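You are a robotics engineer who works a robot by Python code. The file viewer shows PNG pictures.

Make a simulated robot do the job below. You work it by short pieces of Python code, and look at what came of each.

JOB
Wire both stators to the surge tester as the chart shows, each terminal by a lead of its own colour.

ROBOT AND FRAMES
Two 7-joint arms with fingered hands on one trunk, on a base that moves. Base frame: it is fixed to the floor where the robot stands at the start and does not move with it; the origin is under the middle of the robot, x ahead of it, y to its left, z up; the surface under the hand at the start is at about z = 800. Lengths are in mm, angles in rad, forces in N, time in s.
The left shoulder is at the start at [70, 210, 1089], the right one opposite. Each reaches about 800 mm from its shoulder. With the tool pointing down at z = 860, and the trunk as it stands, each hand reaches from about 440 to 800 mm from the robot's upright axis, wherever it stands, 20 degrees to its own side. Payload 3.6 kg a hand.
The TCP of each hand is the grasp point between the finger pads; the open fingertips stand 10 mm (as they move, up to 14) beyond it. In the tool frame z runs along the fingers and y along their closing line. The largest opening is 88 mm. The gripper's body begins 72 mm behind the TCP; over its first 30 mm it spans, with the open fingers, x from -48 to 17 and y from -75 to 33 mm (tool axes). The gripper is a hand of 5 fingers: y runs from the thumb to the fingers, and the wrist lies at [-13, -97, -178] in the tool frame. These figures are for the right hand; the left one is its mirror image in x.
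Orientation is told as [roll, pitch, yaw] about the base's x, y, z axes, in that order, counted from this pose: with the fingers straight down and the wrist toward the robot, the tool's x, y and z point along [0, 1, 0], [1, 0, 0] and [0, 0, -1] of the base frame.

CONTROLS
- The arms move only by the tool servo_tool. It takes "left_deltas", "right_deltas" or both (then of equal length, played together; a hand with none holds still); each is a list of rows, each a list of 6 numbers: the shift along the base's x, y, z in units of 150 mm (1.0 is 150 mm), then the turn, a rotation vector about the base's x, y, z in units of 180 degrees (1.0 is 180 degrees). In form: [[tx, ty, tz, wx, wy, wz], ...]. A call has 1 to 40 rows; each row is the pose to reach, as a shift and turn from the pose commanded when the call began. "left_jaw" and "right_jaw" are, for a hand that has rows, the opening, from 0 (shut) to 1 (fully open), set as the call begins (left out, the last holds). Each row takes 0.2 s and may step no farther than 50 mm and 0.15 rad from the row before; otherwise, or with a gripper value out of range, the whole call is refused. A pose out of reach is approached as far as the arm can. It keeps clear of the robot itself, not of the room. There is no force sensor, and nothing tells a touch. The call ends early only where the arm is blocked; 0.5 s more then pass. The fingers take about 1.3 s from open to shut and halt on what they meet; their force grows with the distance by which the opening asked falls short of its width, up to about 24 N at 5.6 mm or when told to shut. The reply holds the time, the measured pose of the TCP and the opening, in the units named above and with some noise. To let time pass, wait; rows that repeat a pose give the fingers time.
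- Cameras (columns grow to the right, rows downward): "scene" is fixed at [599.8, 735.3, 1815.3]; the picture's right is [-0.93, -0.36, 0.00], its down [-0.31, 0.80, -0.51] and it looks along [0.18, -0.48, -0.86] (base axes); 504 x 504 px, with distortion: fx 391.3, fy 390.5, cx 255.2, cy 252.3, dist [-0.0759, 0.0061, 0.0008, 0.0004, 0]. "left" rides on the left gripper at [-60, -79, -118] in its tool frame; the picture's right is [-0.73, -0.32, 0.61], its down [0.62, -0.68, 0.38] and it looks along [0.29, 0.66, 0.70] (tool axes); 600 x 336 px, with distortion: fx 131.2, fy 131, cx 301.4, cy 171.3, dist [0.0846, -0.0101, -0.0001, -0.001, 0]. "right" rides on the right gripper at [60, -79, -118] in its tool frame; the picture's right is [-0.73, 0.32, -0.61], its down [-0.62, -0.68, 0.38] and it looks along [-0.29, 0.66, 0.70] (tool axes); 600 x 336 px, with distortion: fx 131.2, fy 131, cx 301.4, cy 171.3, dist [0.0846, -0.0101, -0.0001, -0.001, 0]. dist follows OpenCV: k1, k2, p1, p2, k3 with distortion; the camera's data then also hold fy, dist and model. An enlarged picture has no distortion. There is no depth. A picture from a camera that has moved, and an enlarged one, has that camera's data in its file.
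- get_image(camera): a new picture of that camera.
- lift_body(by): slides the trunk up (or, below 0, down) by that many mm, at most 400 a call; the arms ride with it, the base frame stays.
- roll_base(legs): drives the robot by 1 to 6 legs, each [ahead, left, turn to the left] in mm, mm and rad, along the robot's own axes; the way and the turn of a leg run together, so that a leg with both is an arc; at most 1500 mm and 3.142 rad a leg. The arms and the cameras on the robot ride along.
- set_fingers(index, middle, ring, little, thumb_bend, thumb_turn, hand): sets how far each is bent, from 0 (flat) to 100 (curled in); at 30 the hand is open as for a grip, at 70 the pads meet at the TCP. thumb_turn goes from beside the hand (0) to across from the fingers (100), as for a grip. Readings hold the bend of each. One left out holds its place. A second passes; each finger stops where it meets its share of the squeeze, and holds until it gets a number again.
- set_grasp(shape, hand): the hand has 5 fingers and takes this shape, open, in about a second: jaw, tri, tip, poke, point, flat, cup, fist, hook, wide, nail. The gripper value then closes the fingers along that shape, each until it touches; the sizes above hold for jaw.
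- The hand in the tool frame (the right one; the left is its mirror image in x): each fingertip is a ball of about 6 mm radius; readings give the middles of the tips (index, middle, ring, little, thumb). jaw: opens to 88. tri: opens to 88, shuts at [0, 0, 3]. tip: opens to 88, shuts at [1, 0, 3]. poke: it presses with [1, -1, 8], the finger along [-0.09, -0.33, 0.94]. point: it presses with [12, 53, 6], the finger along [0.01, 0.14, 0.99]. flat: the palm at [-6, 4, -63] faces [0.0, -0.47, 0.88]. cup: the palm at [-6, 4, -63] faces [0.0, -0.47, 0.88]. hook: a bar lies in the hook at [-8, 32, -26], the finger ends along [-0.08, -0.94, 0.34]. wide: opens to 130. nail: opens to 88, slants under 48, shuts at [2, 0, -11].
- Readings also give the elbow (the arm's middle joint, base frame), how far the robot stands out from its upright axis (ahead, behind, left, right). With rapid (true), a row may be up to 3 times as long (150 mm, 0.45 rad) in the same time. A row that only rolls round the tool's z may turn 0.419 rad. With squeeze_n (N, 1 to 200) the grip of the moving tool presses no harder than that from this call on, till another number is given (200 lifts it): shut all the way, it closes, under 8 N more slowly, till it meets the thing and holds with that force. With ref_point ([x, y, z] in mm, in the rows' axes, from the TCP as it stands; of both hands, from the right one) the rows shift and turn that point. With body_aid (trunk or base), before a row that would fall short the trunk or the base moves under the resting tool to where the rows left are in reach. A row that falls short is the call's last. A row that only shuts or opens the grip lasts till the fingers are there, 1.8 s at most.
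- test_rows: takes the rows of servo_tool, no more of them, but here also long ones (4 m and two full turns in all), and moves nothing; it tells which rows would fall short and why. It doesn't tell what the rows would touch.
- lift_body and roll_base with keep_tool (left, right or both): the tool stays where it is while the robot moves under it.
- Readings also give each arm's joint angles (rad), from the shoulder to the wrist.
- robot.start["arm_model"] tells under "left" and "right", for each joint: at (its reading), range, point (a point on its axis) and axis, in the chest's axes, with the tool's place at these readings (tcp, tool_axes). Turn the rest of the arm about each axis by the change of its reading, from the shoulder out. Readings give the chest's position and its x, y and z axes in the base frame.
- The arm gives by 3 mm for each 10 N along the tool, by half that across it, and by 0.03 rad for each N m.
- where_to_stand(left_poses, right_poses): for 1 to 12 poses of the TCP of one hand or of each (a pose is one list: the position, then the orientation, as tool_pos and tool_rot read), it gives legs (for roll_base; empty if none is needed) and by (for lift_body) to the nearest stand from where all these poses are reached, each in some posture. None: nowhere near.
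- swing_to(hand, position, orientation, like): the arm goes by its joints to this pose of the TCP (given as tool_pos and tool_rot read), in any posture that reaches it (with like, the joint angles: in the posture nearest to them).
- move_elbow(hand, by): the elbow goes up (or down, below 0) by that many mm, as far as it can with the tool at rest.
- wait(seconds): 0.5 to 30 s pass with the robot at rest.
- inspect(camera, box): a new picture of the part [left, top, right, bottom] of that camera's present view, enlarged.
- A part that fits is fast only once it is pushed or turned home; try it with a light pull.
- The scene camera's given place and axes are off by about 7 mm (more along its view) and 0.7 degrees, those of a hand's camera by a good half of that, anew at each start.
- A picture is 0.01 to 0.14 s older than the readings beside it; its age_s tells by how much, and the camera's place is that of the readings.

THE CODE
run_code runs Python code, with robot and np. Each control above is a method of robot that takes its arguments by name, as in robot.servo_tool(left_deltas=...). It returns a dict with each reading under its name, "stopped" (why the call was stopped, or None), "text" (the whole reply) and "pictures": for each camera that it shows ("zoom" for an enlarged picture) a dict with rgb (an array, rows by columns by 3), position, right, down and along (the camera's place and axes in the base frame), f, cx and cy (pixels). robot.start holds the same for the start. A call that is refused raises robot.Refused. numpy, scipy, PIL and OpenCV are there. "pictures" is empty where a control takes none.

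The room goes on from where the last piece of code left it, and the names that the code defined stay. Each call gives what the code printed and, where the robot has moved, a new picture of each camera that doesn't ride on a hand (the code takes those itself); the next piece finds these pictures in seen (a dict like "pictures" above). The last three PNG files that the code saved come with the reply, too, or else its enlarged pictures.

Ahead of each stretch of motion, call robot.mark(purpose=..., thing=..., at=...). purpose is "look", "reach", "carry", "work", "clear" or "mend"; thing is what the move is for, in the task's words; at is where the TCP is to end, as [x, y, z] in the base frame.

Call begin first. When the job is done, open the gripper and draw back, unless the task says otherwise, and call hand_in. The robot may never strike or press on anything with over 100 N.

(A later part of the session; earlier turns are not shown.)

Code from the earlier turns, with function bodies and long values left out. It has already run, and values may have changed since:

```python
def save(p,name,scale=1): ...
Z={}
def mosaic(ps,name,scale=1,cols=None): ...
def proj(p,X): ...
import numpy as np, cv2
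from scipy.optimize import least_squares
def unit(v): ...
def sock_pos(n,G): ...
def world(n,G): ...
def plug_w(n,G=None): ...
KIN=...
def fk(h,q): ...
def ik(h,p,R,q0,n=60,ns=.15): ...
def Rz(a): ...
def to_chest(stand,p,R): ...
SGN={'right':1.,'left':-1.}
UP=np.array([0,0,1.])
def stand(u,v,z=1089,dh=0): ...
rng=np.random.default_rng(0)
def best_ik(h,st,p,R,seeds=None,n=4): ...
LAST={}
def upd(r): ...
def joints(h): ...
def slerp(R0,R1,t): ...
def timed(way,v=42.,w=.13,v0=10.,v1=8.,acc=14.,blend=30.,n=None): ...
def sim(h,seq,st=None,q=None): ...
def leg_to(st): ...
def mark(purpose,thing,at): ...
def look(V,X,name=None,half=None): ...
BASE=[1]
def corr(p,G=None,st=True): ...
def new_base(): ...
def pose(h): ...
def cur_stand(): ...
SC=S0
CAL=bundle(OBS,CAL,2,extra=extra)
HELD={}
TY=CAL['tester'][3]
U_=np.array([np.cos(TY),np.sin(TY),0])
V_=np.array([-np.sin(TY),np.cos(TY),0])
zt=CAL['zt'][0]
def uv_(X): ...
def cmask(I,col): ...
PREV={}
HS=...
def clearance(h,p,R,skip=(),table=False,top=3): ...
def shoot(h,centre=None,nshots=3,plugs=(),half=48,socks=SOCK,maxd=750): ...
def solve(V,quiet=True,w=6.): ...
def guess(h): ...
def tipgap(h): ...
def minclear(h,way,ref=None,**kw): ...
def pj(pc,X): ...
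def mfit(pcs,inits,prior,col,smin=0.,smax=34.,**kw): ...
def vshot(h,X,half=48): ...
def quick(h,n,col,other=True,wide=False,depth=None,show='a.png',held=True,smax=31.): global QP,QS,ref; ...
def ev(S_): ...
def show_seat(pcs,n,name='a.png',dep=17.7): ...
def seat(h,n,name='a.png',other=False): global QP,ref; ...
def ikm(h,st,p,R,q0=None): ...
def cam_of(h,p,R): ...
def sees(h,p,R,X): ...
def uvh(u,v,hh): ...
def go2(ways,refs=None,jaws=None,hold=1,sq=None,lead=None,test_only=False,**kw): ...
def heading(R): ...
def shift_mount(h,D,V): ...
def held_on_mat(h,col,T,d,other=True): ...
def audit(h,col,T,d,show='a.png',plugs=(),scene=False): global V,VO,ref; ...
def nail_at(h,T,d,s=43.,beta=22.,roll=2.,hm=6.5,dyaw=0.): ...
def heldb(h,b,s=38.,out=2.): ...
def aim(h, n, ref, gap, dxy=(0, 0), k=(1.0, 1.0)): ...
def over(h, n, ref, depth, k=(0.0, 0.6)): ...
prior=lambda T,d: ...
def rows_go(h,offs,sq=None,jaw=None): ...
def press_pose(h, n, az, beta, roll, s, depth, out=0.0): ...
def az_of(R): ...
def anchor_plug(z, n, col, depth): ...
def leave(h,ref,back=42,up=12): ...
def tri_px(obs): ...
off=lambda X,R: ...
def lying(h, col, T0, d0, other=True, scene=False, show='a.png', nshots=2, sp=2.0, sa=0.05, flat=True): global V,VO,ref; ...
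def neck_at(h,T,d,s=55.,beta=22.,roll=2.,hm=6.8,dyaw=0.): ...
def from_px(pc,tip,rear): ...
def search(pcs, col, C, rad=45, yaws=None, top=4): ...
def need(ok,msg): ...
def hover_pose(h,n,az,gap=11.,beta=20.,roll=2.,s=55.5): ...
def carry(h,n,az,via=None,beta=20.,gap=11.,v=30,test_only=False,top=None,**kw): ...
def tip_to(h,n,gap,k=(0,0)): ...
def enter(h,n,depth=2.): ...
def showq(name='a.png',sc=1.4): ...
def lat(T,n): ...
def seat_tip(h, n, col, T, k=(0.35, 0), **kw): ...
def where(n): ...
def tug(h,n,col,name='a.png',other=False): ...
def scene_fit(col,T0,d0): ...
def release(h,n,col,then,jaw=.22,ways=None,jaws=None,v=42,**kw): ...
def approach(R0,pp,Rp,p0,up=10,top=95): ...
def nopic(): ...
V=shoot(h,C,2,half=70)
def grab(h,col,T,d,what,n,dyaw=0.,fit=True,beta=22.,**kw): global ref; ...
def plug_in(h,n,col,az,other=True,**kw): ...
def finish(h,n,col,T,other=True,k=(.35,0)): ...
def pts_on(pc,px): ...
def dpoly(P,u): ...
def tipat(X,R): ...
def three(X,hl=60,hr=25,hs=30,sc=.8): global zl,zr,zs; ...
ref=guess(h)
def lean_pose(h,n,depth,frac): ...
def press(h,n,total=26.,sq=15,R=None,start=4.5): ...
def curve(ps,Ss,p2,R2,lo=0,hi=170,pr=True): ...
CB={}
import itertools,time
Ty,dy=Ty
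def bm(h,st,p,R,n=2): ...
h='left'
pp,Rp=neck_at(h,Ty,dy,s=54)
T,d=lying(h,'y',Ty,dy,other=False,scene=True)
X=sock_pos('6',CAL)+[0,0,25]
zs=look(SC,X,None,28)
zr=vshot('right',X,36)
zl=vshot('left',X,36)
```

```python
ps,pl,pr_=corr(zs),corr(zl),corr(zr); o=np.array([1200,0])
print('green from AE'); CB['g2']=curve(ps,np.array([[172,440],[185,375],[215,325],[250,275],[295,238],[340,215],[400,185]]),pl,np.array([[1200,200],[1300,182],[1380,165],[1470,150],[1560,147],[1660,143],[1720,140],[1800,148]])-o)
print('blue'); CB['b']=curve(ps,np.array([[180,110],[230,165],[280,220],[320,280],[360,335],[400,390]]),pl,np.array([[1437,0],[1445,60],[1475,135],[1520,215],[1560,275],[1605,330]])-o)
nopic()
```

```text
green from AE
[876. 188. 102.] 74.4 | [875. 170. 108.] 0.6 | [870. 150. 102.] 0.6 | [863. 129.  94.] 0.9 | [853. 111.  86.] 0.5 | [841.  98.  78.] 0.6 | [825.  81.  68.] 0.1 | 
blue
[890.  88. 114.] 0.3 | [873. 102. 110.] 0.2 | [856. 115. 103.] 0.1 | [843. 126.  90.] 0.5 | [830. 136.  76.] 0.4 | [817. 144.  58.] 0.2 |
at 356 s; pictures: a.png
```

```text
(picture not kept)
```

```python
src='''
def carry(h,n,az,via=None,beta=20.,gap=11.,v=30,test_only=False,top=None,off=(0,0),ways=None,jaws=None,last=(16,13),**kw):
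    p0,R0=ref; ph,Rh=hover_pose(h,n,az,gap,beta); ph=ph+off[0]*U_+off[1]*V_; f=heading(Rh); zt=CAL['zt'][0]
    if via is None:
        m=p0+(ph-p0)*.45; m[2]=max(ph[2]-8,p0[2]+30) if top is None else zt+top; via=[(m,.5)]
    w=[(X,slerp(R0,Rh,t)) for X,t in via]+[(ph-last[0]*f+[0,0,last[1]],slerp(R0,Rh,.96)),(ph,Rh)]
    c=minclear(h,w,ref); 
    if c[0][0]<3: print('  tight',c)
    W={h:w}; W.update(ways or {})
    return go2(W,{h:ref},jaws=jaws,v=v,w=.12,v0=7,acc=9,v1=3,test_only=test_only,**kw)
def press(h,n,total=26.,sq=15,R=None,start=4.5):
    p,R0=ref; R=R0 if R is None else R; Tt,dt=HELD[h]; s=(Tt-pcen(h))@dt; P=Tt-s*dt; a=sock_pos(n,CAL)+[0,0,s-start]-R@P; z0=pose(h)[0][2]
    go2({h:[(a,R),(a-[0,0,total-start],R)]},{h:ref},sq=sq,v=4.5,w=.06,v0=2.2,v1=3.5,acc=1.2,blend=0); CM['short']=pose(h)[0][2]-(z0+a[2]-(total-start)-p[2]); print('  short',round(CM['short'],1),'thumb',LAST[h+'_fingertips'][4])
def three(X,hl=60,hr=25,hs=30,sc=.8,name='a.png'):
    global zl,zr,zs
    zl=vshot('left',X,hl); zr=vshot('right',X,hr); zs=look(SC,X,None,hs); mosaic([zl['rgb'],zr['rgb'],zs['rgb']],name,sc)
def tipat(h,X,R=None): R=ref[1] if R is None else R; return (np.array(X)-R@HELD[h][0],R)
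'''
open('lib20.py','w').write(src); exec(src)
n='6'; S=sock_pos(n,CAL)
ph,Rh=hover_pose(h,n,0,8); print(clearance(h,*press_pose(h,n,0,20,2,55.5,18,1.),table=True))
carry(h,n,0,gap=8,off=(-26,0),top=110,last=(25,10))
T,d,q=quick(h,n,'y',wide=2,smax=44); three(S+[0,0,22],50,30,28)
```

```text
[(27.4, 'ttip', 'panel'), (29.4, 'itip', 'panel'), (31.8, 'tip_', 'panel')]
19 rows left t 359.9 off [ 1.6  0.8 -1. ] q [ 1.68  0.35 -2.04  1.68 -0.15 -0.61  0.67] gap 13.7 
  t 359.9 beta 9.3 skew 1.9 s 55.4 out 4.9 y -0.8 gap 13.7 | tip-socket u,v,z [-29.23  -3.68   8.69] top leans [10.6  4.3] q [0.58 0.73] sd [0.25 0.11 0.06] [[('6', 0.04)], [('6', 0.46), ('7', 0.65)]] 2.2+1.9s
at 360 s; pictures: scene, a.png
```

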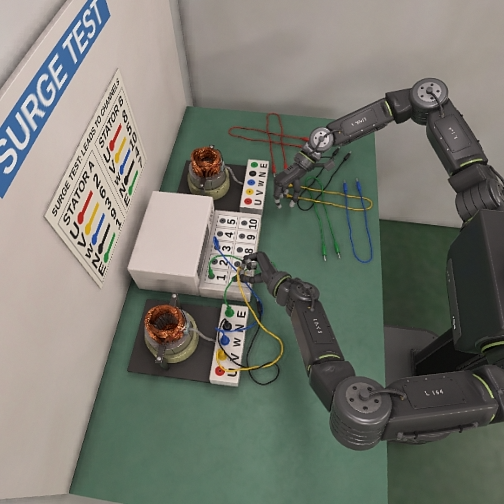

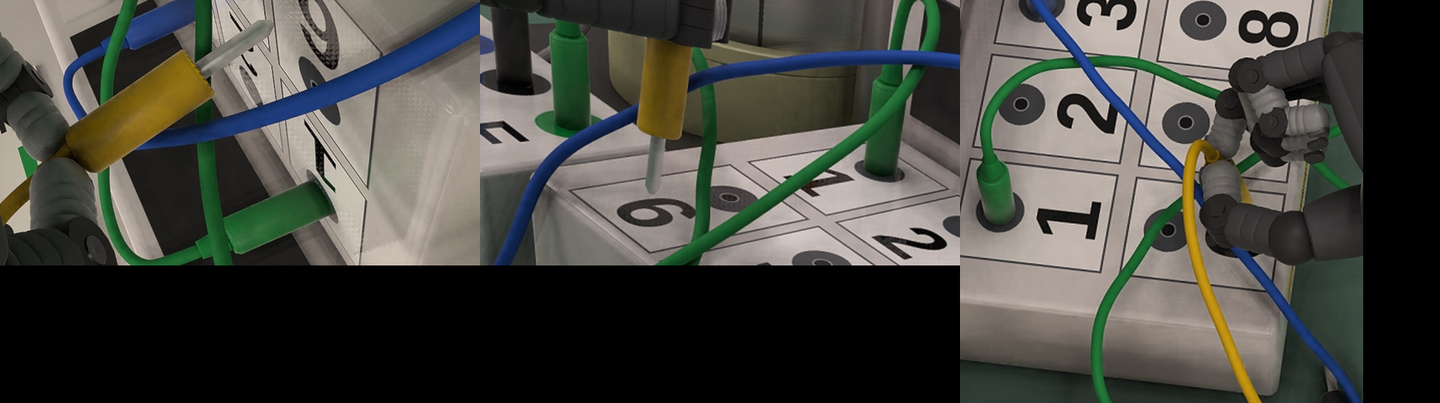

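```python
a=aim(h,n,ref,2.8,k=(.3,0)); w=[(a[0]-20*U_-1*V_+[0,0,.6],slerp(ref[1],a[1],.6)),a]
go2({h:w},{h:ref},v=7,w=.08,v0=4,v1=2,blend=4)
T,d,q=quick(h,n,'y',wide=1,smax=44); three(S+[0,0,18],45,26,22)
```

```text
6 rows left t 361.7 off [-2.6 -3.  -0.4] q [ 1.61  0.34 -2.    1.57 -0.26 -0.56  0.68] gap 13.7 
  t 361.7 beta 4.8 skew 3.8 s 55.0 out 5.0 y -0.7 gap 13.7 | tip-socket u,v,z [-6.16 -1.56  3.75] top leans [12.2  6. ] q [0.61 0.55] sd [0.26 0.12 0.08] [[('6', 0.02)], [('6', 0.05), ('7', 0.07)]] 1.8+0.8s
at 362 s; pictures: scene, a.png
```

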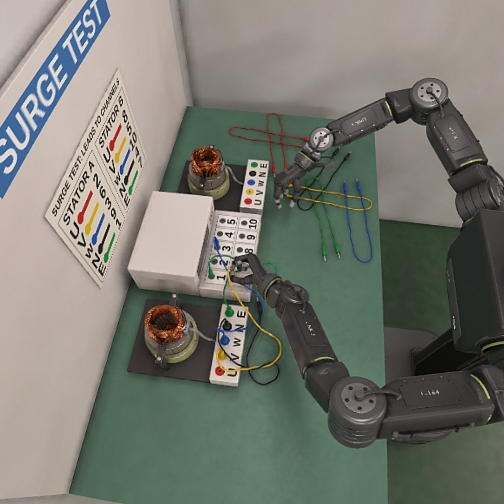

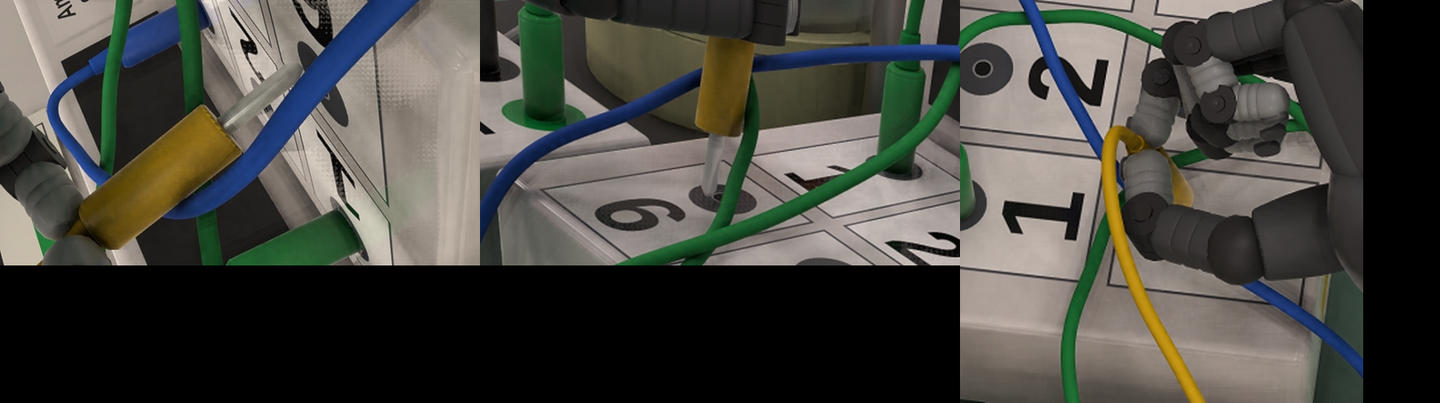

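```python
T,d,q=seat_tip(h,n,'y',T,k=(0,.4)); three(S+[0,0,16],45,26,22)
```

```text
3 rows left t 362.6 off [ 1.4 -1.   0.7] q [ 1.67  0.3  -2.06  1.54 -0.22 -0.54  0.69] gap 13.7 
  t 362.6 beta 2.2 skew 3.8 s 54.7 out 4.7 y -0.9 gap 13.7 | tip-socket u,v,z [-0.96 -0.15  3.42] top leans [14.4  3.7] q [0.5 0.4] sd [0.29 0.14 0.1 ] [[('6', 0.01)], [('6', 0.05), ('7', 0.1)]] 1.7+0.9s
4 rows left t 363.5 off [-0.2 -2.3 -1.3] q [ 1.65  0.3  -2.05  1.53 -0.23 -0.54  0.69] gap 13.7 
  t 363.5 beta 3.8 skew 3.4 s 54.8 out 3.7 y -1.5 gap 13.7 | tip-socket u,v,z [-0.23  0.08 -3.  ] top leans [12.8  3.3] q [0.46 0.52] sd [0.29 0.15 0.11] [[('6', 0.01)], [('6', 0.09), ('7', 0.16)]] 2.6+0.8s
at 364 s; pictures: scene, a.png
```

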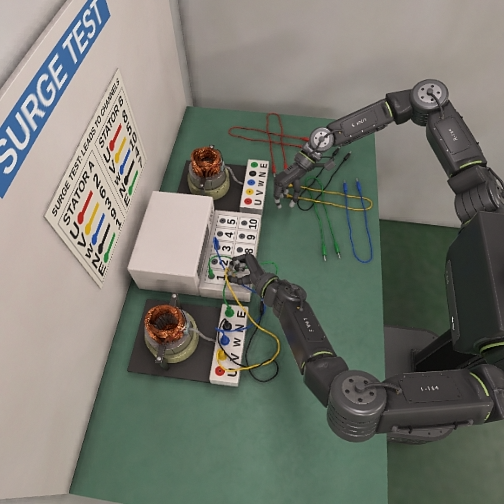

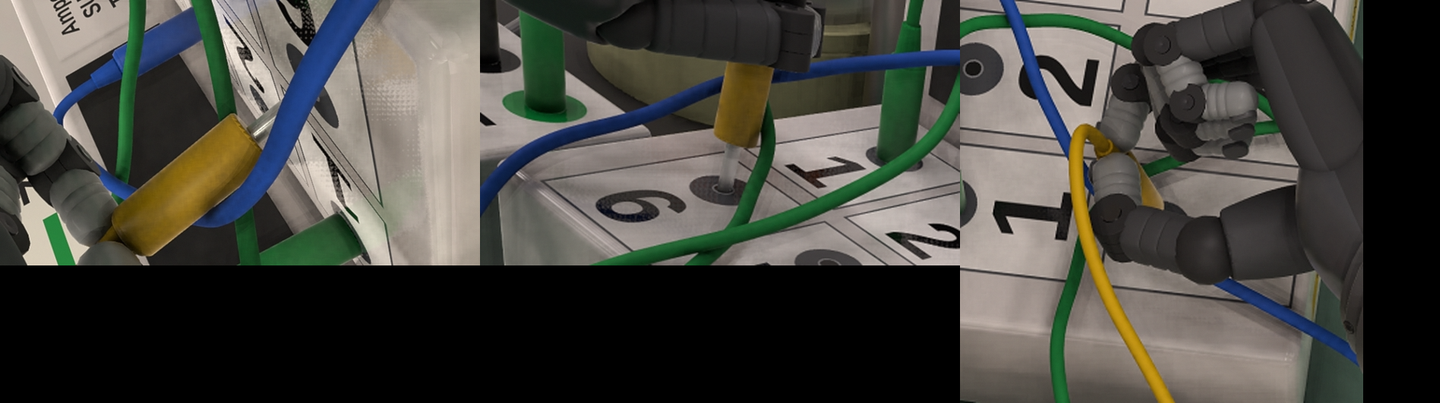

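```python
press(h,n,26,sq=13,start=5.); D=seat(h,n,other=True); three(S+[0,0,14],45,22,18)
```

```text
10 rows left t 366.0 off [-2.  -0.8  7.8] q [ 1.61  0.3  -2.04  1.55 -0.26 -0.57  0.68] gap 12.6 
  short 7.8 thumb [-1.0, -8.8, -12.2]
  depth [[(17.6, 1.2), (16.95, 0.68), (16.0, 0.21)], [(17.3, 1.11), (13.45, 0.17), (13.65, 0.17)]] [[], [('6', 0.03), ('7', 0.05)]] pinch-socket u,v,z [-4.  -1.  38.3] gap 12.6
at 366 s; pictures: scene, a.png
```

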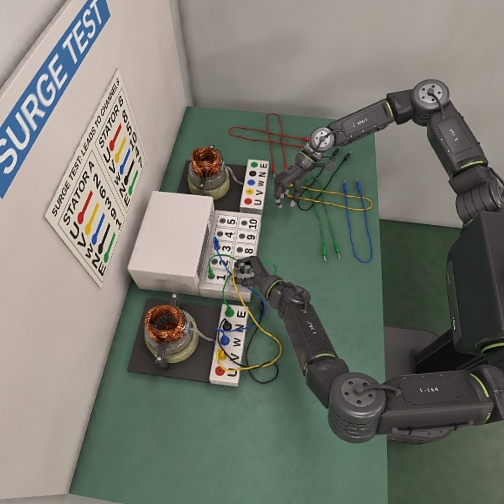

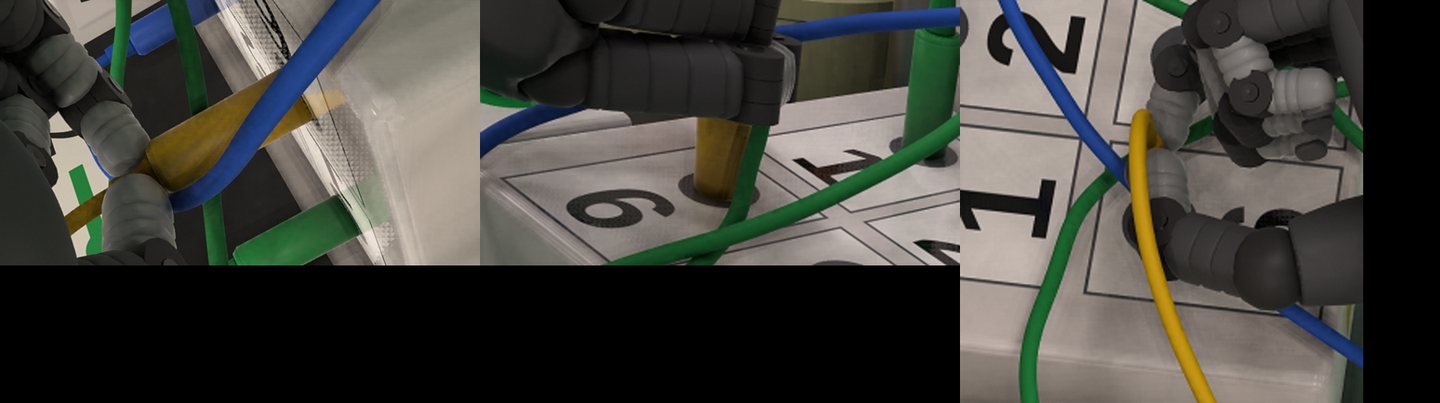

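```python
D=tug(h,n,'y',other=True)
HS.update(itip=([2.8,8,-10.5],6.2),idip=([1.5,19,-13],6.5),ttip=([1,-12,-11.5],6.8),tip_=([0,-27,-15],7.5))
for nm in ('r2a','r2b','r1a','r1b'):
    T_,d_=plug_w(nm); print(nm,uv_(T_),uv_(T_-54*d_),round(np.degrees(np.arctan2(d_[1],d_[0])-TY),1))
Tr,dr=plug_w('r2a')
for beta in (22,30,38):
    for dyaw in (0,-8,-15):
        pp,Rp=neck_at('right',Tr,dr,s=54,beta=beta,dyaw=dyaw); print(beta,dyaw,clearance('right',pp,Rp,top=2),round(bm('right',cur_stand(),pp,Rp)[0],2))
for az in (-10,-3,5,12):
    for beta in (20,26):
        P=press_pose('right','2',az,beta,2,55.5,18,1.); print('2:',az,beta,clearance('right',*P,top=3,table=True),round(bm('right',cur_stand(),*P)[0],2))
```

```text
t 367.6 asked [ 0.   0.  10.8] moved [ 1.5 -2.   1.9] thumb [-3.0, -10.6, -10.9] gap 14.1 
  depth [[(18.15, 0.11), (4.15, 0.1), (4.4, 0.09)], [(17.15, 1.22), (15.45, 0.19), (5.75, 0.16)]] [[], [('6', 0.09), ('7', 0.11)]] pinch-socket u,v,z [-4.5  0.3 39.7] gap 14.1
r2a [ 794.  -307.5    6. ] [ 803.8 -360.6    6. ] 100.5
r2b [ 752.2 -315.4    6. ] [ 762.1 -368.5    6. ] 100.5
r1a [ 657.5 -498.1    6. ] [ 711.2 -503.5    6. ] -185.8
r1b [ 663.5 -456.7    6. ] [ 717.2 -462.3    6. ] -185.9
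22 0 [(14.4, 'idip', 'blkB'), (15.0, 'itip', 'blkB')] -1
22 -8 [(16.2, 'itip', 'blkB'), (17.2, 'idip', 'blkB')] 0.24
22 -15 [(17.3, 'itip', 'blkB'), (19.7, 'idip', 'blkB')] 0.36
30 0 [(14.6, 'idip', 'blkB'), (15.0, 'itip', 'blkB')] -1
30 -8 [(16.2, 'itip', 'blkB'), (17.4, 'idip', 'blkB')] -1
30 -15 [(17.3, 'itip', 'blkB'), (19.9, 'idip', 'blkB')] 0.19
38 0 [(14.8, 'idip', 'blkB'), (14.9, 'itip', 'blkB')] -1
38 -8 [(16.2, 'itip', 'blkB'), (17.6, 'idip', 'blkB')] -1
38 -15 [(17.3, 'itip', 'blkB'), (20.0, 'idip', 'blkB')] -1
2: -10 20 [(2.9, 'imcp', '6'), (9.4, 'imcp', '6'), (14.3, 'mmcp', '6')] 0.99
2: -10 26 [(8.0, 'imcp', '6'), (14.4, 'ipip', '1'), (15.4, 'imcp', '6')] 0.98
2: -3 20 [(6.8, 'imcp', '6'), (12.1, 'imcp', '6'), (15.3, 'iph', '6')] 1.05
2: -3 26 [(10.8, 'imcp', '6'), (16.9, 'tip_', '3'), (17.5, 'imcp', '6')] 0.94
2: 5 20 [(10.1, 'cam', 'panel'), (13.2, 'tip_', '3'), (13.5, 'tip_', '3')] 0.93
2: 5 26 [(12.8, 'tip_', '3'), (13.8, 'tip_', '3'), (16.7, 'imcp', '6')] 0.62
2: 12 20 [(1.3, 'cam', 'panel'), (9.8, 'tip_', '3'), (10.4, 'tip_', '3')] 0.96
2: 12 26 [(9.5, 'tip_', '3'), (10.9, 'tip_', '3'), (15.2, 'cam', 'panel')] 0.79
at 368 s; pictures: scene, a.png
```

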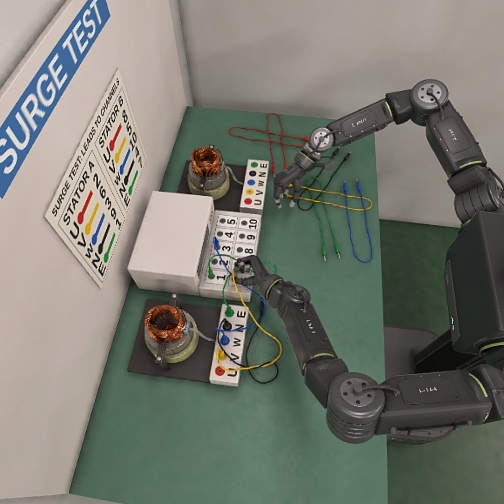

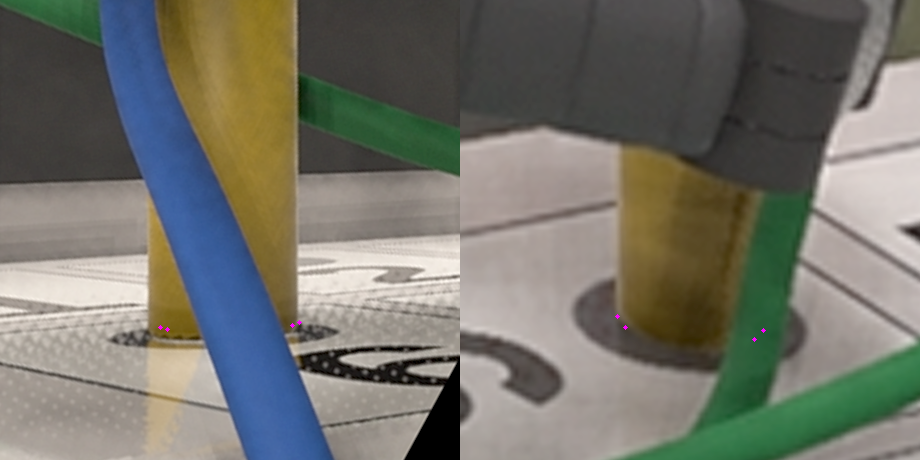

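```python
Tb,db=plug_w('r2b')
for v,dh,z in itertools.product((90,20,-60),(0,-12),(1094,1150)):
    st=stand(220,v,z,np.radians(dh))
    r=[bm('right',st,*neck_at('right',Tr,dr,s=54))[0],bm('right',st,*press_pose('right','2',0,22,2,55.5,18,1.))[0],bm('right',st,*hover_pose('right','2',0,45,20))[0]]
    print(v,dh,z,np.round(r,2))
pp,Rp=neck_at('right',Tr,dr,s=54)
st=stand(220,20,1094,0); print(sim('right',timed([guess('right'),(pp+[0,0,10],Rp)]),st)); nopic()
```

```text
90 0 1094 [-1.    0.87  0.9 ]
90 0 1150 [0.35 0.83 0.88]
90 -12 1094 [0.4  0.52 0.56]
90 -12 1150 [-1.    0.47  0.53]
20 0 1094 [0.68 0.67 0.7 ]
20 0 1150 [0.49 0.63 0.68]
20 -12 1094 [0.37 0.33 0.37]
20 -12 1150 [0.43 0.26 0.34]
-60 0 1094 [0.53 0.42 0.45]
-60 0 1150 [0.5  0.37 0.43]
-60 -12 1094 [0.77 0.01 0.09]
-60 -12 1150 [ 0.47 -1.    0.04]
{'err': np.float64(0.0), 'margin': np.float64(0.0), 'end': np.float64(0.3), 'elbow_min': 1097, 'q': array([ 1.68984839,  1.04843009, -2.26442408,  1.21873203, -0.43935477,  0.51540573,  2.51750047])}
at 368 s; pictures: a.png
```

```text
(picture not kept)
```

```python
h='left'; p0,R0=ref
Ro=hover_pose('left','6',-8,10,28)[1]; po=uvh(825,262,192)
print(sees('left',po,Ro,sock_pos('2',CAL)), sees('left',po,Ro,sock_pos('AU',CAL)))
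st=stand(220,20,1094,0); print(bm('left',st,po,Ro))
then=[(uvh(780,150,165),slerp(R0,Ro,.5)),(uvh(790,270,192),Ro),(po+150*V_,Ro)]
release(h,'6','y',then,jaw=.22)
a=look(SC,uvh(810,230,40),None,70); save(a,'a.png')
```

```text
d388 hd-52 el20 d217 hd2 el43
(np.float64(0.6586035329522848), array([ 1.4249585 ,  1.20114755, -1.43715318,  1.74105281,  2.20373647, -0.48471954, -1.97435175]))
  t 369.1 asked [ 0.   0.  -1.5] moved [0.  3.1 0. ] thumb [-2.0, -16.2, -11.5] gap 32.8 
14 rows left t 372.8 off [ 2.3 -1.8  3.1] q [ 2.17  1.1  -2.37  1.76 -0.06  0.32  0.52] gap 32.8
at 373 s; pictures: scene, a.png
```

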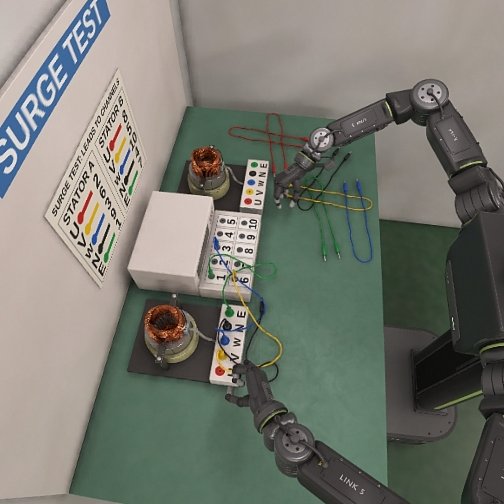

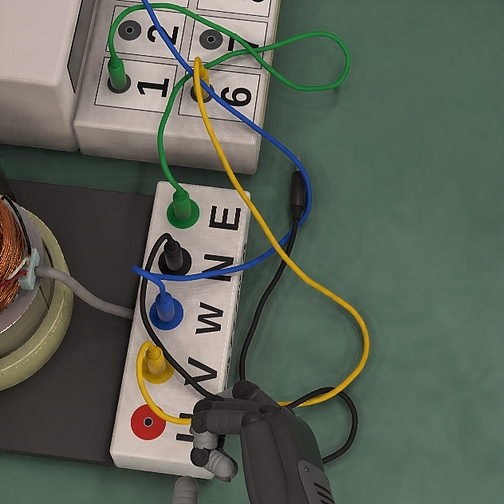

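```python
src='''
def roll(st,keep=None):
    leg=leg_to(st); r=upd(robot.roll_base(legs=[leg],**({'keep_tool':keep} if keep else {}))); new_base(); c=cur_stand()
    print('  rolled',np.round(leg,2),'t',LAST['time_s'],'now u,v',uv_(np.array([c[0],c[1],0.]))[:2],'hd',round(np.degrees(c[2]-TY),1),'z',round(c[3]),LAST['stopped'] or '')
def refix(h,X=None,nshots=3,w=12.):
    # after a base move: find the base's error with camera h and put it into the base's frame
    global V
    for ww in (w,5.):
        V=shoot(h,X,nshots,half=55); rf=solve(V,True,ww); k='st:'+V['station']
        obs=V.get('obs',[]); b='ba:%d'%BASE[0]
        if len(obs)<3: print('  few',V['saw']); continue
        x0=CAL[b].copy(); s0=PREV0.get(h,np.zeros(6)); sg=np.array([1.,1.,1.5,.003,.003,.002])
        def res(x):
            H=dict(CAL); H[b]=x[:3]; H[k]=x[3:]; cs={v:corr(Z[v],H) for v in {o[0] for o in obs}}
            return np.r_[np.concatenate([(proj(cs[v],world(n,H))-u)/s for v,n,u,s in obs]),(x[:3]-x0)/[10,10,.015],(x[3:]-s0)/sg]
        s=least_squares(res,np.r_[x0,s0],x_scale=np.r_[1,1,.002,sg],loss='soft_l1'); CAL[b]=s.x[:3]; CAL[k]=s.x[3:]; PREV[h]=s.x[3:].copy()
        print('  base off',CAL[b].round(4),'hand',s.x[3:].round(3),V['saw'],'rms',np.sqrt(np.mean(res(s.x)[:2*len(obs)]**2)).round(2))
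        if np.linalg.norm((CAL[b]-x0)[:2])<2.5 and abs(CAL[b][2]-x0[2])<.004: break
PREV0={}
'''
open('lib20.py','a').write(src); exec(src)
print(PREV, CAL['ba:1'])
pp,Rp=neck_at('right',Tr,dr,s=54)
mark('reach','plug of the red lead for stator A',pp)
roll(stand(220,20,1094,0))
upd(robot.set_grasp(shape='nail',hand='right'))
refix('left',sock_pos('7',CAL)); nopic()
```

```text
{'right': array([ 2.65816654, -1.01068115, -2.52064515, -0.00075924, -0.00120532, -0.0006266 ]), 'left': array([ 0.71146983,  1.02937338, -1.48584314,  0.00058718,  0.00256447, -0.00212265])} [ 0.48465318  5.48927122 -0.0003204 ]
  rolled [   1.64 -153.96    0.01] t 374.9 now u,v [219.3  19. ] hd -0.1 z 1088 
  base off [4.1369 4.7421 0.0032] hand [ 0.035 -0.007 -1.256  0.001  0.001  0.   ] ['10', '5', '6', '9', 'AE', 'AN', 'AU', 'AW', 'BE', 'BN', 'BU', 'BV', 'BW'] rms 0.11
  base off [4.268  4.6416 0.0034] hand [ 0.001 -0.001 -1.277  0.001  0.001  0.   ] ['10', '5', '6', '9', 'AE', 'AN', 'AU', 'AW', 'BE', 'BN', 'BU', 'BV', 'BW'] rms 0.14
at 376 s; pictures: scene, a.png
```

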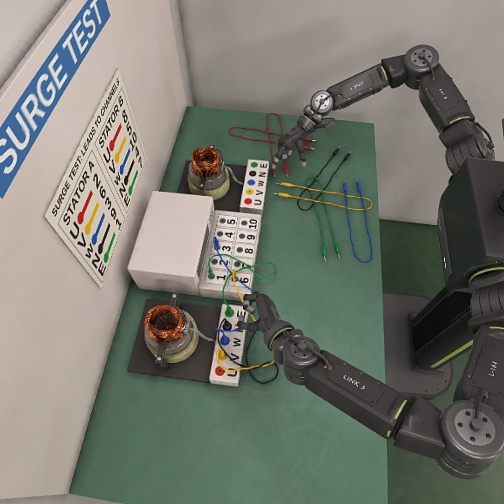

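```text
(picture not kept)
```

```python
h='right'
V=shoot(h,None,3); ref=solve(V,False)
Tr,dr=scene_fit('r',Tr,dr)
pp,Rp=neck_at(h,Tr,dr,s=54)
w=[(pp+[0,0,45],slerp(ref[1],Rp,.95)),(pp+[0,0,10],Rp)]
print(minclear(h,w,ref))
r=go2({h:w},{h:ref},jaws={h:.22},v=30,v0=8,v1=4)
if r: T,d=lying(h,'r',Tr,dr,other=False,scene=True)
```

```text
locate: true-reading [-0.7 -3.7 -2.6] [-0.0006  0.002   0.0004] sd [0.47 0.32 0.54] res 0.5 1.7   R297 saw 1 10 2 3 4 5 6 7 8 9 AE AN BU BV
   r [ 794.  -307.5] 100.5 [0.]
((95.4, 'rpip', 'blkB', 0), 26)
14 rows right t 379.2 off [ 0.5 -0.2  0.3] q [ 2.47  0.9  -2.38  1.06 -0.64  1.16  3.02] gap 32.2 
  plug [ 794.  -307.5    6.1] yaw 100.5 slope 0.0 moved [  -0.     0.  -347.7] q [0. 0.] fix ['1', '10', '2', '3', '4', '5', '6', '7', '8', '9', 'AE', 'BE', 'BN', 'BU', 'BV', 'BW'] [0.7 0.3 0.7]
Traceback (most recent call last):
  File "code232", line 9, in <module>
    if r: T,d=lying(h,'r',Tr,dr,other=False,scene=True)
              ~~~~~^^^^^^^^^^^^^^^^^^^^^^^^^^^^^^^^^^^^
  File "code2", line 13, in mosaic
    save({'rgb':M},name,scale)
    ~~~~^^^^^^^^^^^^^^^^^^^^^^
  File "code1", line 10, in save
    im.save(name)
    ~~~~~~~^^^^^^
ValueError: cannot write empty image
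at 379 s; pictures: scene
```

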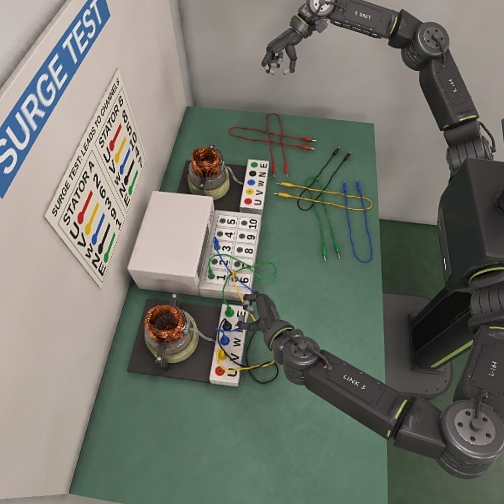

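```python
import types,dis,builtins
G_=globals(); use={}
def gl(code):
    s={i.argval for i in dis.get_instructions(code) if i.opname=='LOAD_GLOBAL'}
    for k in code.co_consts:
        if isinstance(k,types.CodeType): s|=gl(k)
    return s
for k_,f_ in list(G_.items()):
    if isinstance(f_,types.FunctionType) and f_.__globals__ is G_:
        for g_ in gl(f_.__code__):
            if g_ in G_ and not isinstance(G_[g_],(types.FunctionType,types.ModuleType,type)) and len(g_)<=3: use.setdefault(g_,[]).append(k_)
for g_,l_ in sorted(use.items()): print(g_,l_[:14] if g_ not in('CAL','SGN','UP','U_','V_','Z','CM','TY') else '...')
nopic()
```

```text
CAL ...
CM ...
CN ['tug', 'release']
GS ['grasp_pt', 'held0', 'pick_pose', 'pick_at']
HS ['clearance']
KIN ['fk', 'ik', 'best_ik', 'sols']
LOG ['quick']
NST ['station', 'vshot']
PM ['parts']
QP ['showq', 'seat', 'finish']
QS ['showq']
RB ['rpy2R', 'R2rpy']
S ['prior']
SC ['meas_tips', 'fit_held', 'find_plugs', 'fit_standing', 'refit_lying', 'measure', 'fixplug', 'audit', 'lying', 'scene_fit', 'three']
SGN ...
TY ...
UP ...
U_ ...
V ['remeasure', 'measure', 'depth_now', 'fixplug', 'audit', 'lying', 'refix']
VO ['remeasure', 'measure', 'audit', 'lying']
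V_ ...
Z ...
pL ['tri2']
pS ['tri2']
ref ['remeasure', 'measure', 'centre', 'start_in', 'depth_now', 'pin_off', 'quick', 'seat', 'audit', 'carry', 'tip_to', 'enter', 'press', 'seat_tip']
rng ['best_ik', 'sols', 'multi_fit', 'held_on_mat', 'lying', 'scene_fit']
z ['scene_fit']
zl ['three']
zr ['three']
zs ['three']
zt ['uv_']
at 379 s; pictures: a.png
```

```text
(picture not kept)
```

```python
src='''
def scene_fit(col,T0,d0,extra=()):
    z=CAL['zt'][0]+6.05; T0=np.array([T0[0],T0[1],z]); d0=unit([d0[0],d0[1],0]); pcs=[corr(look(SC,T0-30*d0,None,30))]+list(extra)
    pr=lambda T,d:np.r_[(T-T0)[:2]/10,(T[2]-34*d[2]-z)/.3,(d-d0)[:2]/.3,d[2]/.01]
    I=[(T0-30*d0+30*dd+rng.normal(0,2,3)*[1,1,0]*(i>0),dd) for i in range(10) for dd in[unit(d0+rng.normal(0,.06,3)*[1,1,0]*(i>0))]]
    T,d,q,sd=mfit(pcs,I,pr,col,0,48,shift=.6); CM['q']=q; CM['pcs']=pcs
    print('  ',col,uv_(T),round(np.degrees(np.arctan2(d[1],d[0])-TY),1),np.round(q,2)); need(q[0]>.3,'scene fit'); return T,d
def neck_at(h,T,d,s=55.,beta=22.,roll=2.,hm=6.8,dyaw=0.):
    need(-3<T[2]-s*d[2]-CAL['zt'][0]-6<14,'plug is not on the mat')
    _,R=nail_at(h,T,d,s,beta,roll,hm,dyaw); pg=T-s*d; pg[2]+=hm-6.05; return pg-R@[SGN[h]*2.8,-1.2,-10.8],R
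'''
open('lib20.py','a').write(src); exec(src)
print(zt,CAL['zt'])
Tr,dr=scene_fit('r',*plug_w('r2a'))
ref=guess(h); pp,Rp=neck_at(h,Tr,dr,s=54)
w=[(pp+[0,0,10],Rp)]
print(uv_(pp),minclear(h,w,ref)); go2({h:w},{h:ref},v=42,v0=10,v1=4,test_only=True); nopic()
```

```text
796.2501668328732 [796.25016683]
   r [ 794.  -307.4    6.1] 100.2 [0.8]
[ 804.8 -358.9   -4.2] ((14.5, 'idip', 'blkB', 29), 30)
13 rows every row is in reach {'right': {'err': 3.9, 'margin': 0.0, 'end': 0.31, 'elbow_min': 1080, 'q': [1.6, 1.11, -2.08, 1.27, -0.69, 0.54, 2.69]}}
at 379 s; pictures: scene, a.png
```

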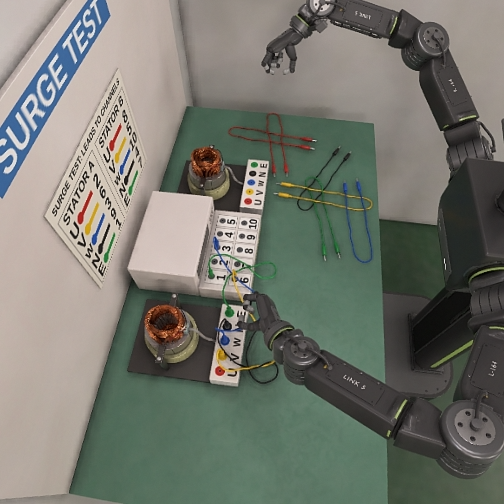

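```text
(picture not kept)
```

```python
mark('mend','right hand, back down to the red plug after a wrong aim',pp)
r=go2({h:[(pp+[0,0,12],Rp)]},{h:ref},v=42,v0=10,v1=4)
mark('reach','plug of the red lead for stator A',pp)
T,d=lying(h,'r',Tr,dr,other=False,scene=True); print((ref[0]-pp).round(1))
```

```text
13 rows right t 382.1 off [-1.9  1.5  1.7] q [ 1.7   1.1  -2.2   1.31 -0.61  0.5   2.67] gap 34.2 
  plug [ 794.2 -307.1    5.7] yaw 100.2 slope -0.9 moved [ 0.1  0.3 -0.3] q [0.83 0.79] fix ['10', '4', '5', 'BE', 'BN', 'BW'] [0.3 0.2 0.2]
[-2.6  2.   9.4]
at 382 s; pictures: scene, a.png
```

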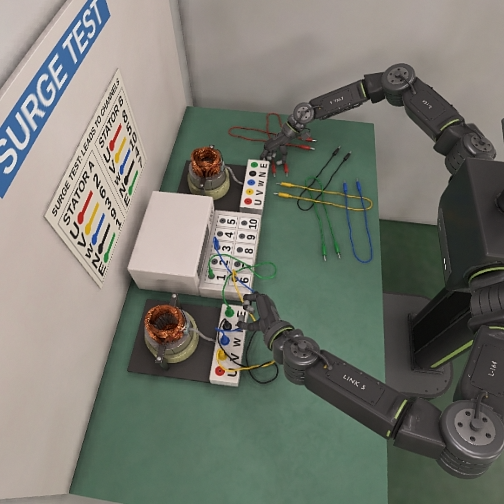

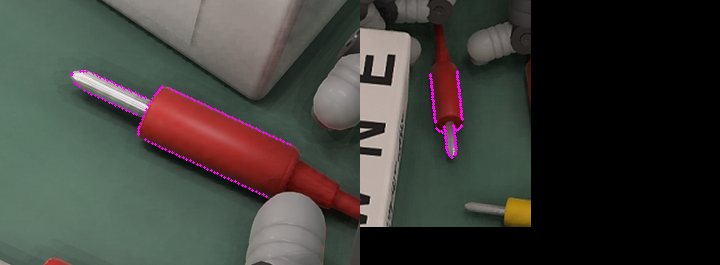

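```python
grab(h,'r',T,d,'red plug','2',fit=False); print(LAST['right_fingertips'])
```

```text
3 rows right t 382.8 off [ 2.  -3.1  0.8] q [ 1.65  1.08 -2.17  1.26 -0.58  0.5   2.63] gap 32.7 
  t 384.8 asked [0. 0. 0.] moved [-1.9  0.6 -1.1] thumb [1.8, -11.2, -11.0] gap 17.0 
  t 385.9 asked [ 0  0 23] moved [ 1.3 -1.4 21.4] thumb [1.9, -9.9, -12.0] gap 15.7 
  lifted {'beta': 21.9, 'skew': -3.5, 's': 55.4, 'out': 1.3, 'y': -2.4, 'gap': 15.7} [0.81]
[[3.2, 5.8, -10.3], [-6.6, -1.9, -48.5], [-21.2, -4.2, -53.3], [-31.2, -5.2, -58.1], [1.9, -9.9, -12.0]]
at 386 s; pictures: scene, a.png
```

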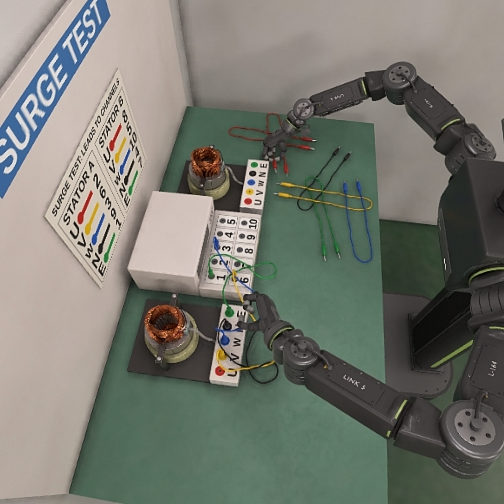

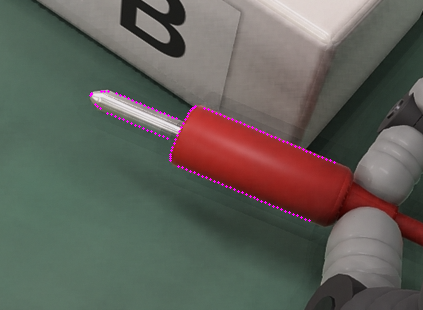

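```python
n='2'; S=sock_pos(n,CAL); X=S+[0,0,35]
zl=vshot('left',X,26); zs=look(SC,X,None,26); pl,ps=corr(zl),corr(zs)
def axis_draw(pc,S,rr=6,hs=(0,18,36,54,72)):
    I=pc['rgb'].copy(); th=np.linspace(0,2*np.pi,24)
    for hh in hs:
        U=pj(pc,S+np.c_[rr*np.cos(th),rr*np.sin(th),0*th+hh]); cv2.polylines(I,[np.round(U).astype(np.int32)],True,(255,0,255),1)
    return I
mosaic([axis_draw(pl,S),axis_draw(ps,S)],'a.png')
def cable_pts(pcs,col,C,half=(45,45),hs=(0,85),step=2.):
    g=np.mgrid[-half[0]:half[0]+.1:step,-half[1]:half[1]+.1:step,hs[0]:hs[1]+.1:step].reshape(3,-1).T; X=C+np.outer(g[:,0],U_)+np.outer(g[:,1],V_)+np.outer(g[:,2],UP); ok=np.ones(len(X),bool)
    for pc in pcs:
        m=cv2.erode(cmask(pc['rgb'],col).astype(np.uint8),np.ones((3,3),np.uint8)); U=np.round(pj(pc,X)).astype(int); ins=(U[:,0]>=0)&(U[:,0]<m.shape[1])&(U[:,1]>=0)&(U[:,1]<m.shape[0])
        ok&=ins&(m[np.clip(U[:,1],0,m.shape[0]-1),np.clip(U[:,0],0,m.shape[1]-1)]>0)
    return g[ok]
for col in 'bg':
    g=cable_pts([pl,ps],col,S,step=1.5); r_=np.hypot(g[:,0],g[:,1]); print(col,len(g),g[np.argsort(r_)[:3]].tolist(),r_.min().round(1))
```

```text
b 3616 [[-9.0, -4.5, 58.5], [-7.5, -7.5, 60.0], [-7.5, -7.5, 58.5]] 10.1
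g 1514 [[10.5, 0.0, 3.0], [10.5, -1.5, 1.5], [10.5, -1.5, 3.0]] 10.5
at 386 s; pictures: a.png
```

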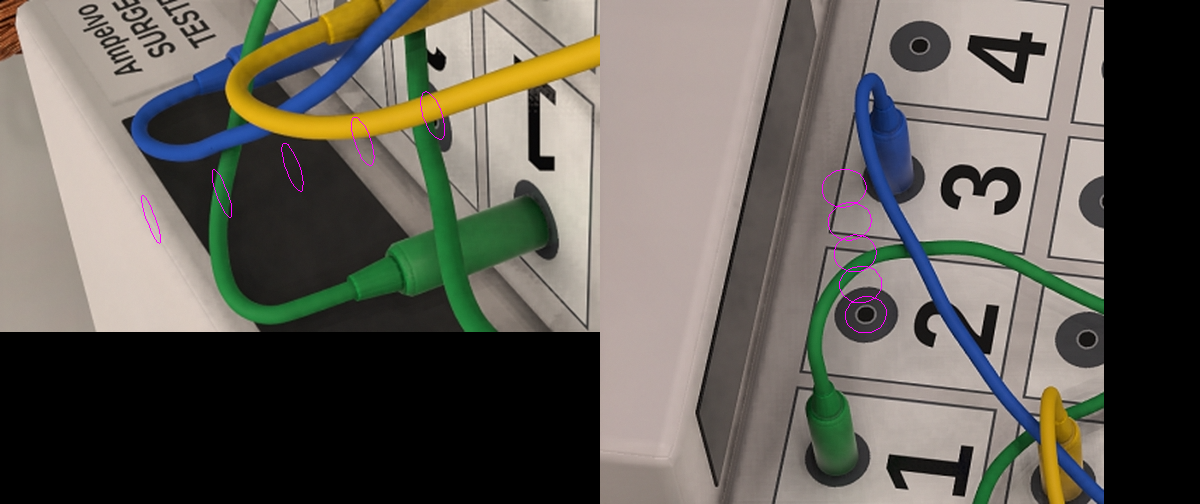

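```python
Ro=hover_pose('left','6',-14,10,28)[1]; po=uvh(915,268,228)
print(sees('left',po,Ro,S), clearance('left',po,Ro))
via=[(uvh(792,-300,48),.03),(uvh(775,-190,85),.25),(uvh(800,-60,160),.65)]
carry(h,n,0,via=via,beta=22,gap=72,off=(4,0),last=(30,6),ways={'left':[(po,Ro)]},test_only=True)
nopic()
```

```text
d370 hd-68 el27 [(73.6, 'ttip', 'Awind'), (74.1, 'tip_', 'Awind'), (77.9, 'itip', 'Awind')]
  tight ((-5.6, 'idip', 'blkB', 2), 46)
24 rows right hand would fall short: row 5, 6, 7, 8, 9, 10, 11, 12, 13, 14, 15, 16, 17, 18, 19, 20, 21, 22 (row 5: joint 3, 7 at its end (1 is at the shoulder); short by 20.0 mm and 0.07 rad; another posture of the arm reaches the last pose; with body_aid the robot looks for a place from which the rows are  {'right': {'err': 333.9, 'margin': 0.0, 'end': 0.49, 'elbow_min': 1098, 'q': [1.8, 0.21, -2.07, 1.24, 0.15, -0.22, 0.56]}, 'left': {'err': 0.0, 'margin': 0.24, 'end': 0.63, 'elbow_min': 1111, 'q': [1.69, 0.89, -1.69, 1.15, -0.46, 0.78, 0.74]}}
at 386 s; pictures: scene, a.png
```

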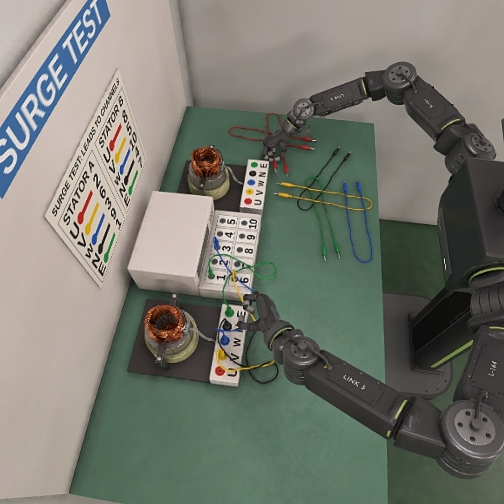

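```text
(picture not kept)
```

```python
via=[(uvh(785,-338,55),.10),(uvh(765,-225,100),.48),(uvh(805,-75,165),.86)]
carry(h,n,0,via=via,beta=22,gap=72,off=(4,0),last=(30,6),ways={'left':[(po,Ro)]},test_only=True)
ph,Rh=hover_pose(h,n,0,72,22)
for X,t in via:
    R_=slerp(ref[1],Rh,t); print(uv_(X+R_@HELD[h][0]), uv_(X+R_@np.array(HS['cam'][0])))
nopic()
```

```text
26 rows right hand would fall short: row 6, 7, 8, 9, 10, 11, 12, 13, 14, 15, 16, 17, 18 (row 6: joint 3, 7 at its end (1 is at the shoulder); short by 11.0 mm and 0.052 rad; another posture of the arm reaches the last pose; with body_aid the robot looks for a place from which the rows are in reach) {'right': {'err': 86.0, 'margin': 0.0, 'end': 0.44, 'elbow_min': 924, 'q': [1.14, 0.16, -0.94, 1.24, -2.42, 0.63, 2.07]}, 'left': {'err': 0.0, 'margin': 0.24, 'end': 0.63, 'elbow_min': 1109, 'q': [1.67, 0.89, -1.67, 1.15, -0.48, 0.79, 0.75]}}
[ 763.6 -287.6   57.4] [ 676.2 -339.6  180.8]
[ 733.2 -191.2   70.8] [ 611.6 -240.1  162.5]
[785.4 -68.9 114.2] [ 651.6 -139.3  166.3]
at 386 s; pictures: scene, a.png
```

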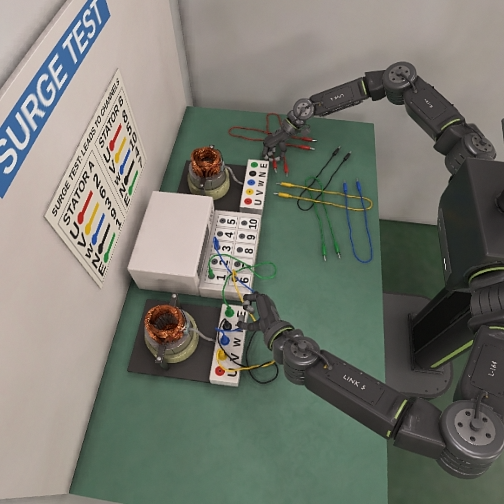

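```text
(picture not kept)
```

```python
src='''
def ik_pos(h,p,qs,W=np.array([1,1,1,1,.15,.3,.15])):
    q=qs.copy()
    for it in range(25):
        x,Rx,P,A=fk(h,q); J=np.cross(A,x-P).T; Jw=J*W; Ji=W[:,None]*Jw.T@np.linalg.inv(Jw@Jw.T+10*np.eye(3)); q=q+Ji@(p-x)+.5*(np.eye(7)-Ji@J)@(qs-q)*(it<18)
    return q,fk(h,q)[1]
def jway(h,rf,pts,goal,qg=None,st=None,ts=None,sub=2):
    # waypoints through pts whose orientations come from blending the joints
    st=st or cur_stand(); q0=joints(h)
    if qg is None:
        c=[]
        for seed in (np.r_[q0[:4],0,-.3,.5],np.r_[q0[:4],0,.3,.5],q0):
            q,e,m,_=ik(h,*to_chest(st,*goal),seed,80)
            if e<1: c.append((np.abs(q-q0).max()*.3-m,q))
        qg=min(c,key=lambda t:t[0])[1]
    P=np.array([rf[0]]+list(pts)+[goal[0]]); L=np.r_[0,np.cumsum(np.linalg.norm(np.diff(P,axis=0),axis=1))]; ts=L/L[-1] if ts is None else np.r_[0,ts,1]; out=[]; Q=Rz(st[2])
    for i in range(len(P)-1):
        for k in range(1,sub+1):
            if i==len(P)-2 and k==sub: break
            p=P[i]+(P[i+1]-P[i])*k/sub; t=ts[i]+(ts[i+1]-ts[i])*k/sub; q,R=ik_pos(h,to_chest(st,p,np.eye(3))[0],q0+(qg-q0)*t); out.append((p,Q@R))
    CM['qg']=qg; return out+[goal]
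def tips_on(h,w): return [uv_(p+R@HELD[h][0]).round().tolist() for p,R in w]
'''
open('lib20.py','a').write(src); exec(src)
ph,Rh=hover_pose(h,n,0,72,22); ph=ph+4*U_
w=jway(h,ref,[uvh(785,-338,58),uvh(768,-215,105),uvh(810,-70,170),ph-35*U_-10*V_+[0,0,6]],(ph,Rh),ts=[.08,.42,.78,.97])
print(CM['qg'].round(2),tips_on(h,w),minclear(h,w,ref))
go2({h:w,'left':[(po,Ro)]},{h:ref},v=30,w=.12,v0=7,acc=9,v1=3,test_only=True); nopic()
```

```text
[ 1.72  0.24 -1.92  1.24  0.41 -0.25  0.17] [[776.0, -299.0, 48.0], [763.0, -289.0, 68.0], [743.0, -233.0, 81.0], [729.0, -179.0, 92.0], [751.0, -117.0, 107.0], [781.0, -57.0, 126.0], [838.0, 0.0, 131.0], [895.0, 59.0, 140.0], [914.0, 64.0, 136.0], [933.0, 68.0, 133.0]] ((7.2, 'idip', 'blkB', 1), 46)
25 rows every row is in reach {'right': {'err': 0.0, 'margin': 0.2, 'end': 0.22, 'elbow_min': 1076, 'q': [1.94, 0.11, -2.34, 1.24, -0.38, -0.24, 1.36]}, 'left': {'err': 0.0, 'margin': 0.24, 'end': 0.63, 'elbow_min': 1110, 'q': [1.68, 0.89, -1.68, 1.15, -0.47, 0.79, 0.75]}}
at 386 s; pictures: scene, a.png
```

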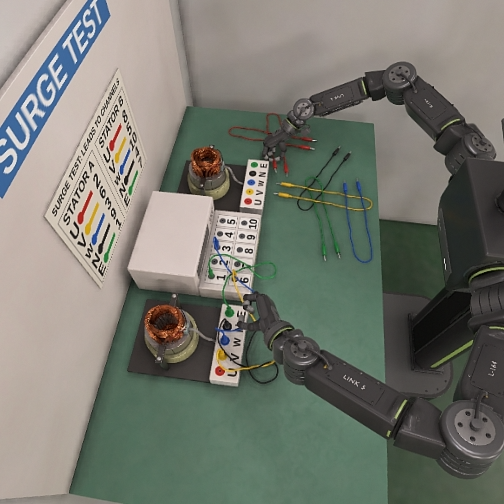

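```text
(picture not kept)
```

```python
go2({h:w,'left':[(po,Ro)]},{h:ref},v=30,w=.12,v0=7,acc=9,v1=3)
print(tipgap(h))
VO=shoot('left',S,1,half=48); solve(VO); V=shoot(h,S,1,half=50); ref=solve(V,False)
T,d,q=quick(h,n,'r',wide=2,smax=44); showq()
a=look(SC,uvh(770,-380,10),None,62); save(a,'b.png')
```

```text
25 rows right t 392.3 off [ 1.4  1.2 -0.1] q [ 1.97  0.07 -2.4   1.24 -0.44 -0.26  1.47] gap 13.1 
25 rows left t 392.3 off [-2.8  1.7  0.5] q [ 1.95  0.86 -2.14  1.19 -0.03  0.73  0.5 ] gap 32.8 
13.100000000000001
  locate: true-reading [ 0.4 -2.7 -1.9] [ 0.0009 -0.0033 -0.0031] sd [0.53 0.32 0.39] res 0.3 0.4   R303 saw 1 2 AE AW
  t 392.3 beta -0.0 skew -2.4 s 55.8 out 4.7 y -2.7 gap 13.1 | tip-socket u,v,z [-9.45  2.51 74.36] top leans [20.9  1.2] q [0.37 0.83] sd [0.18 0.21 0.12] [[], [('2', 0.02), ('5', 0.04)]] 1.7+1.6s
at 392 s; pictures: scene, a.png, b.png
```

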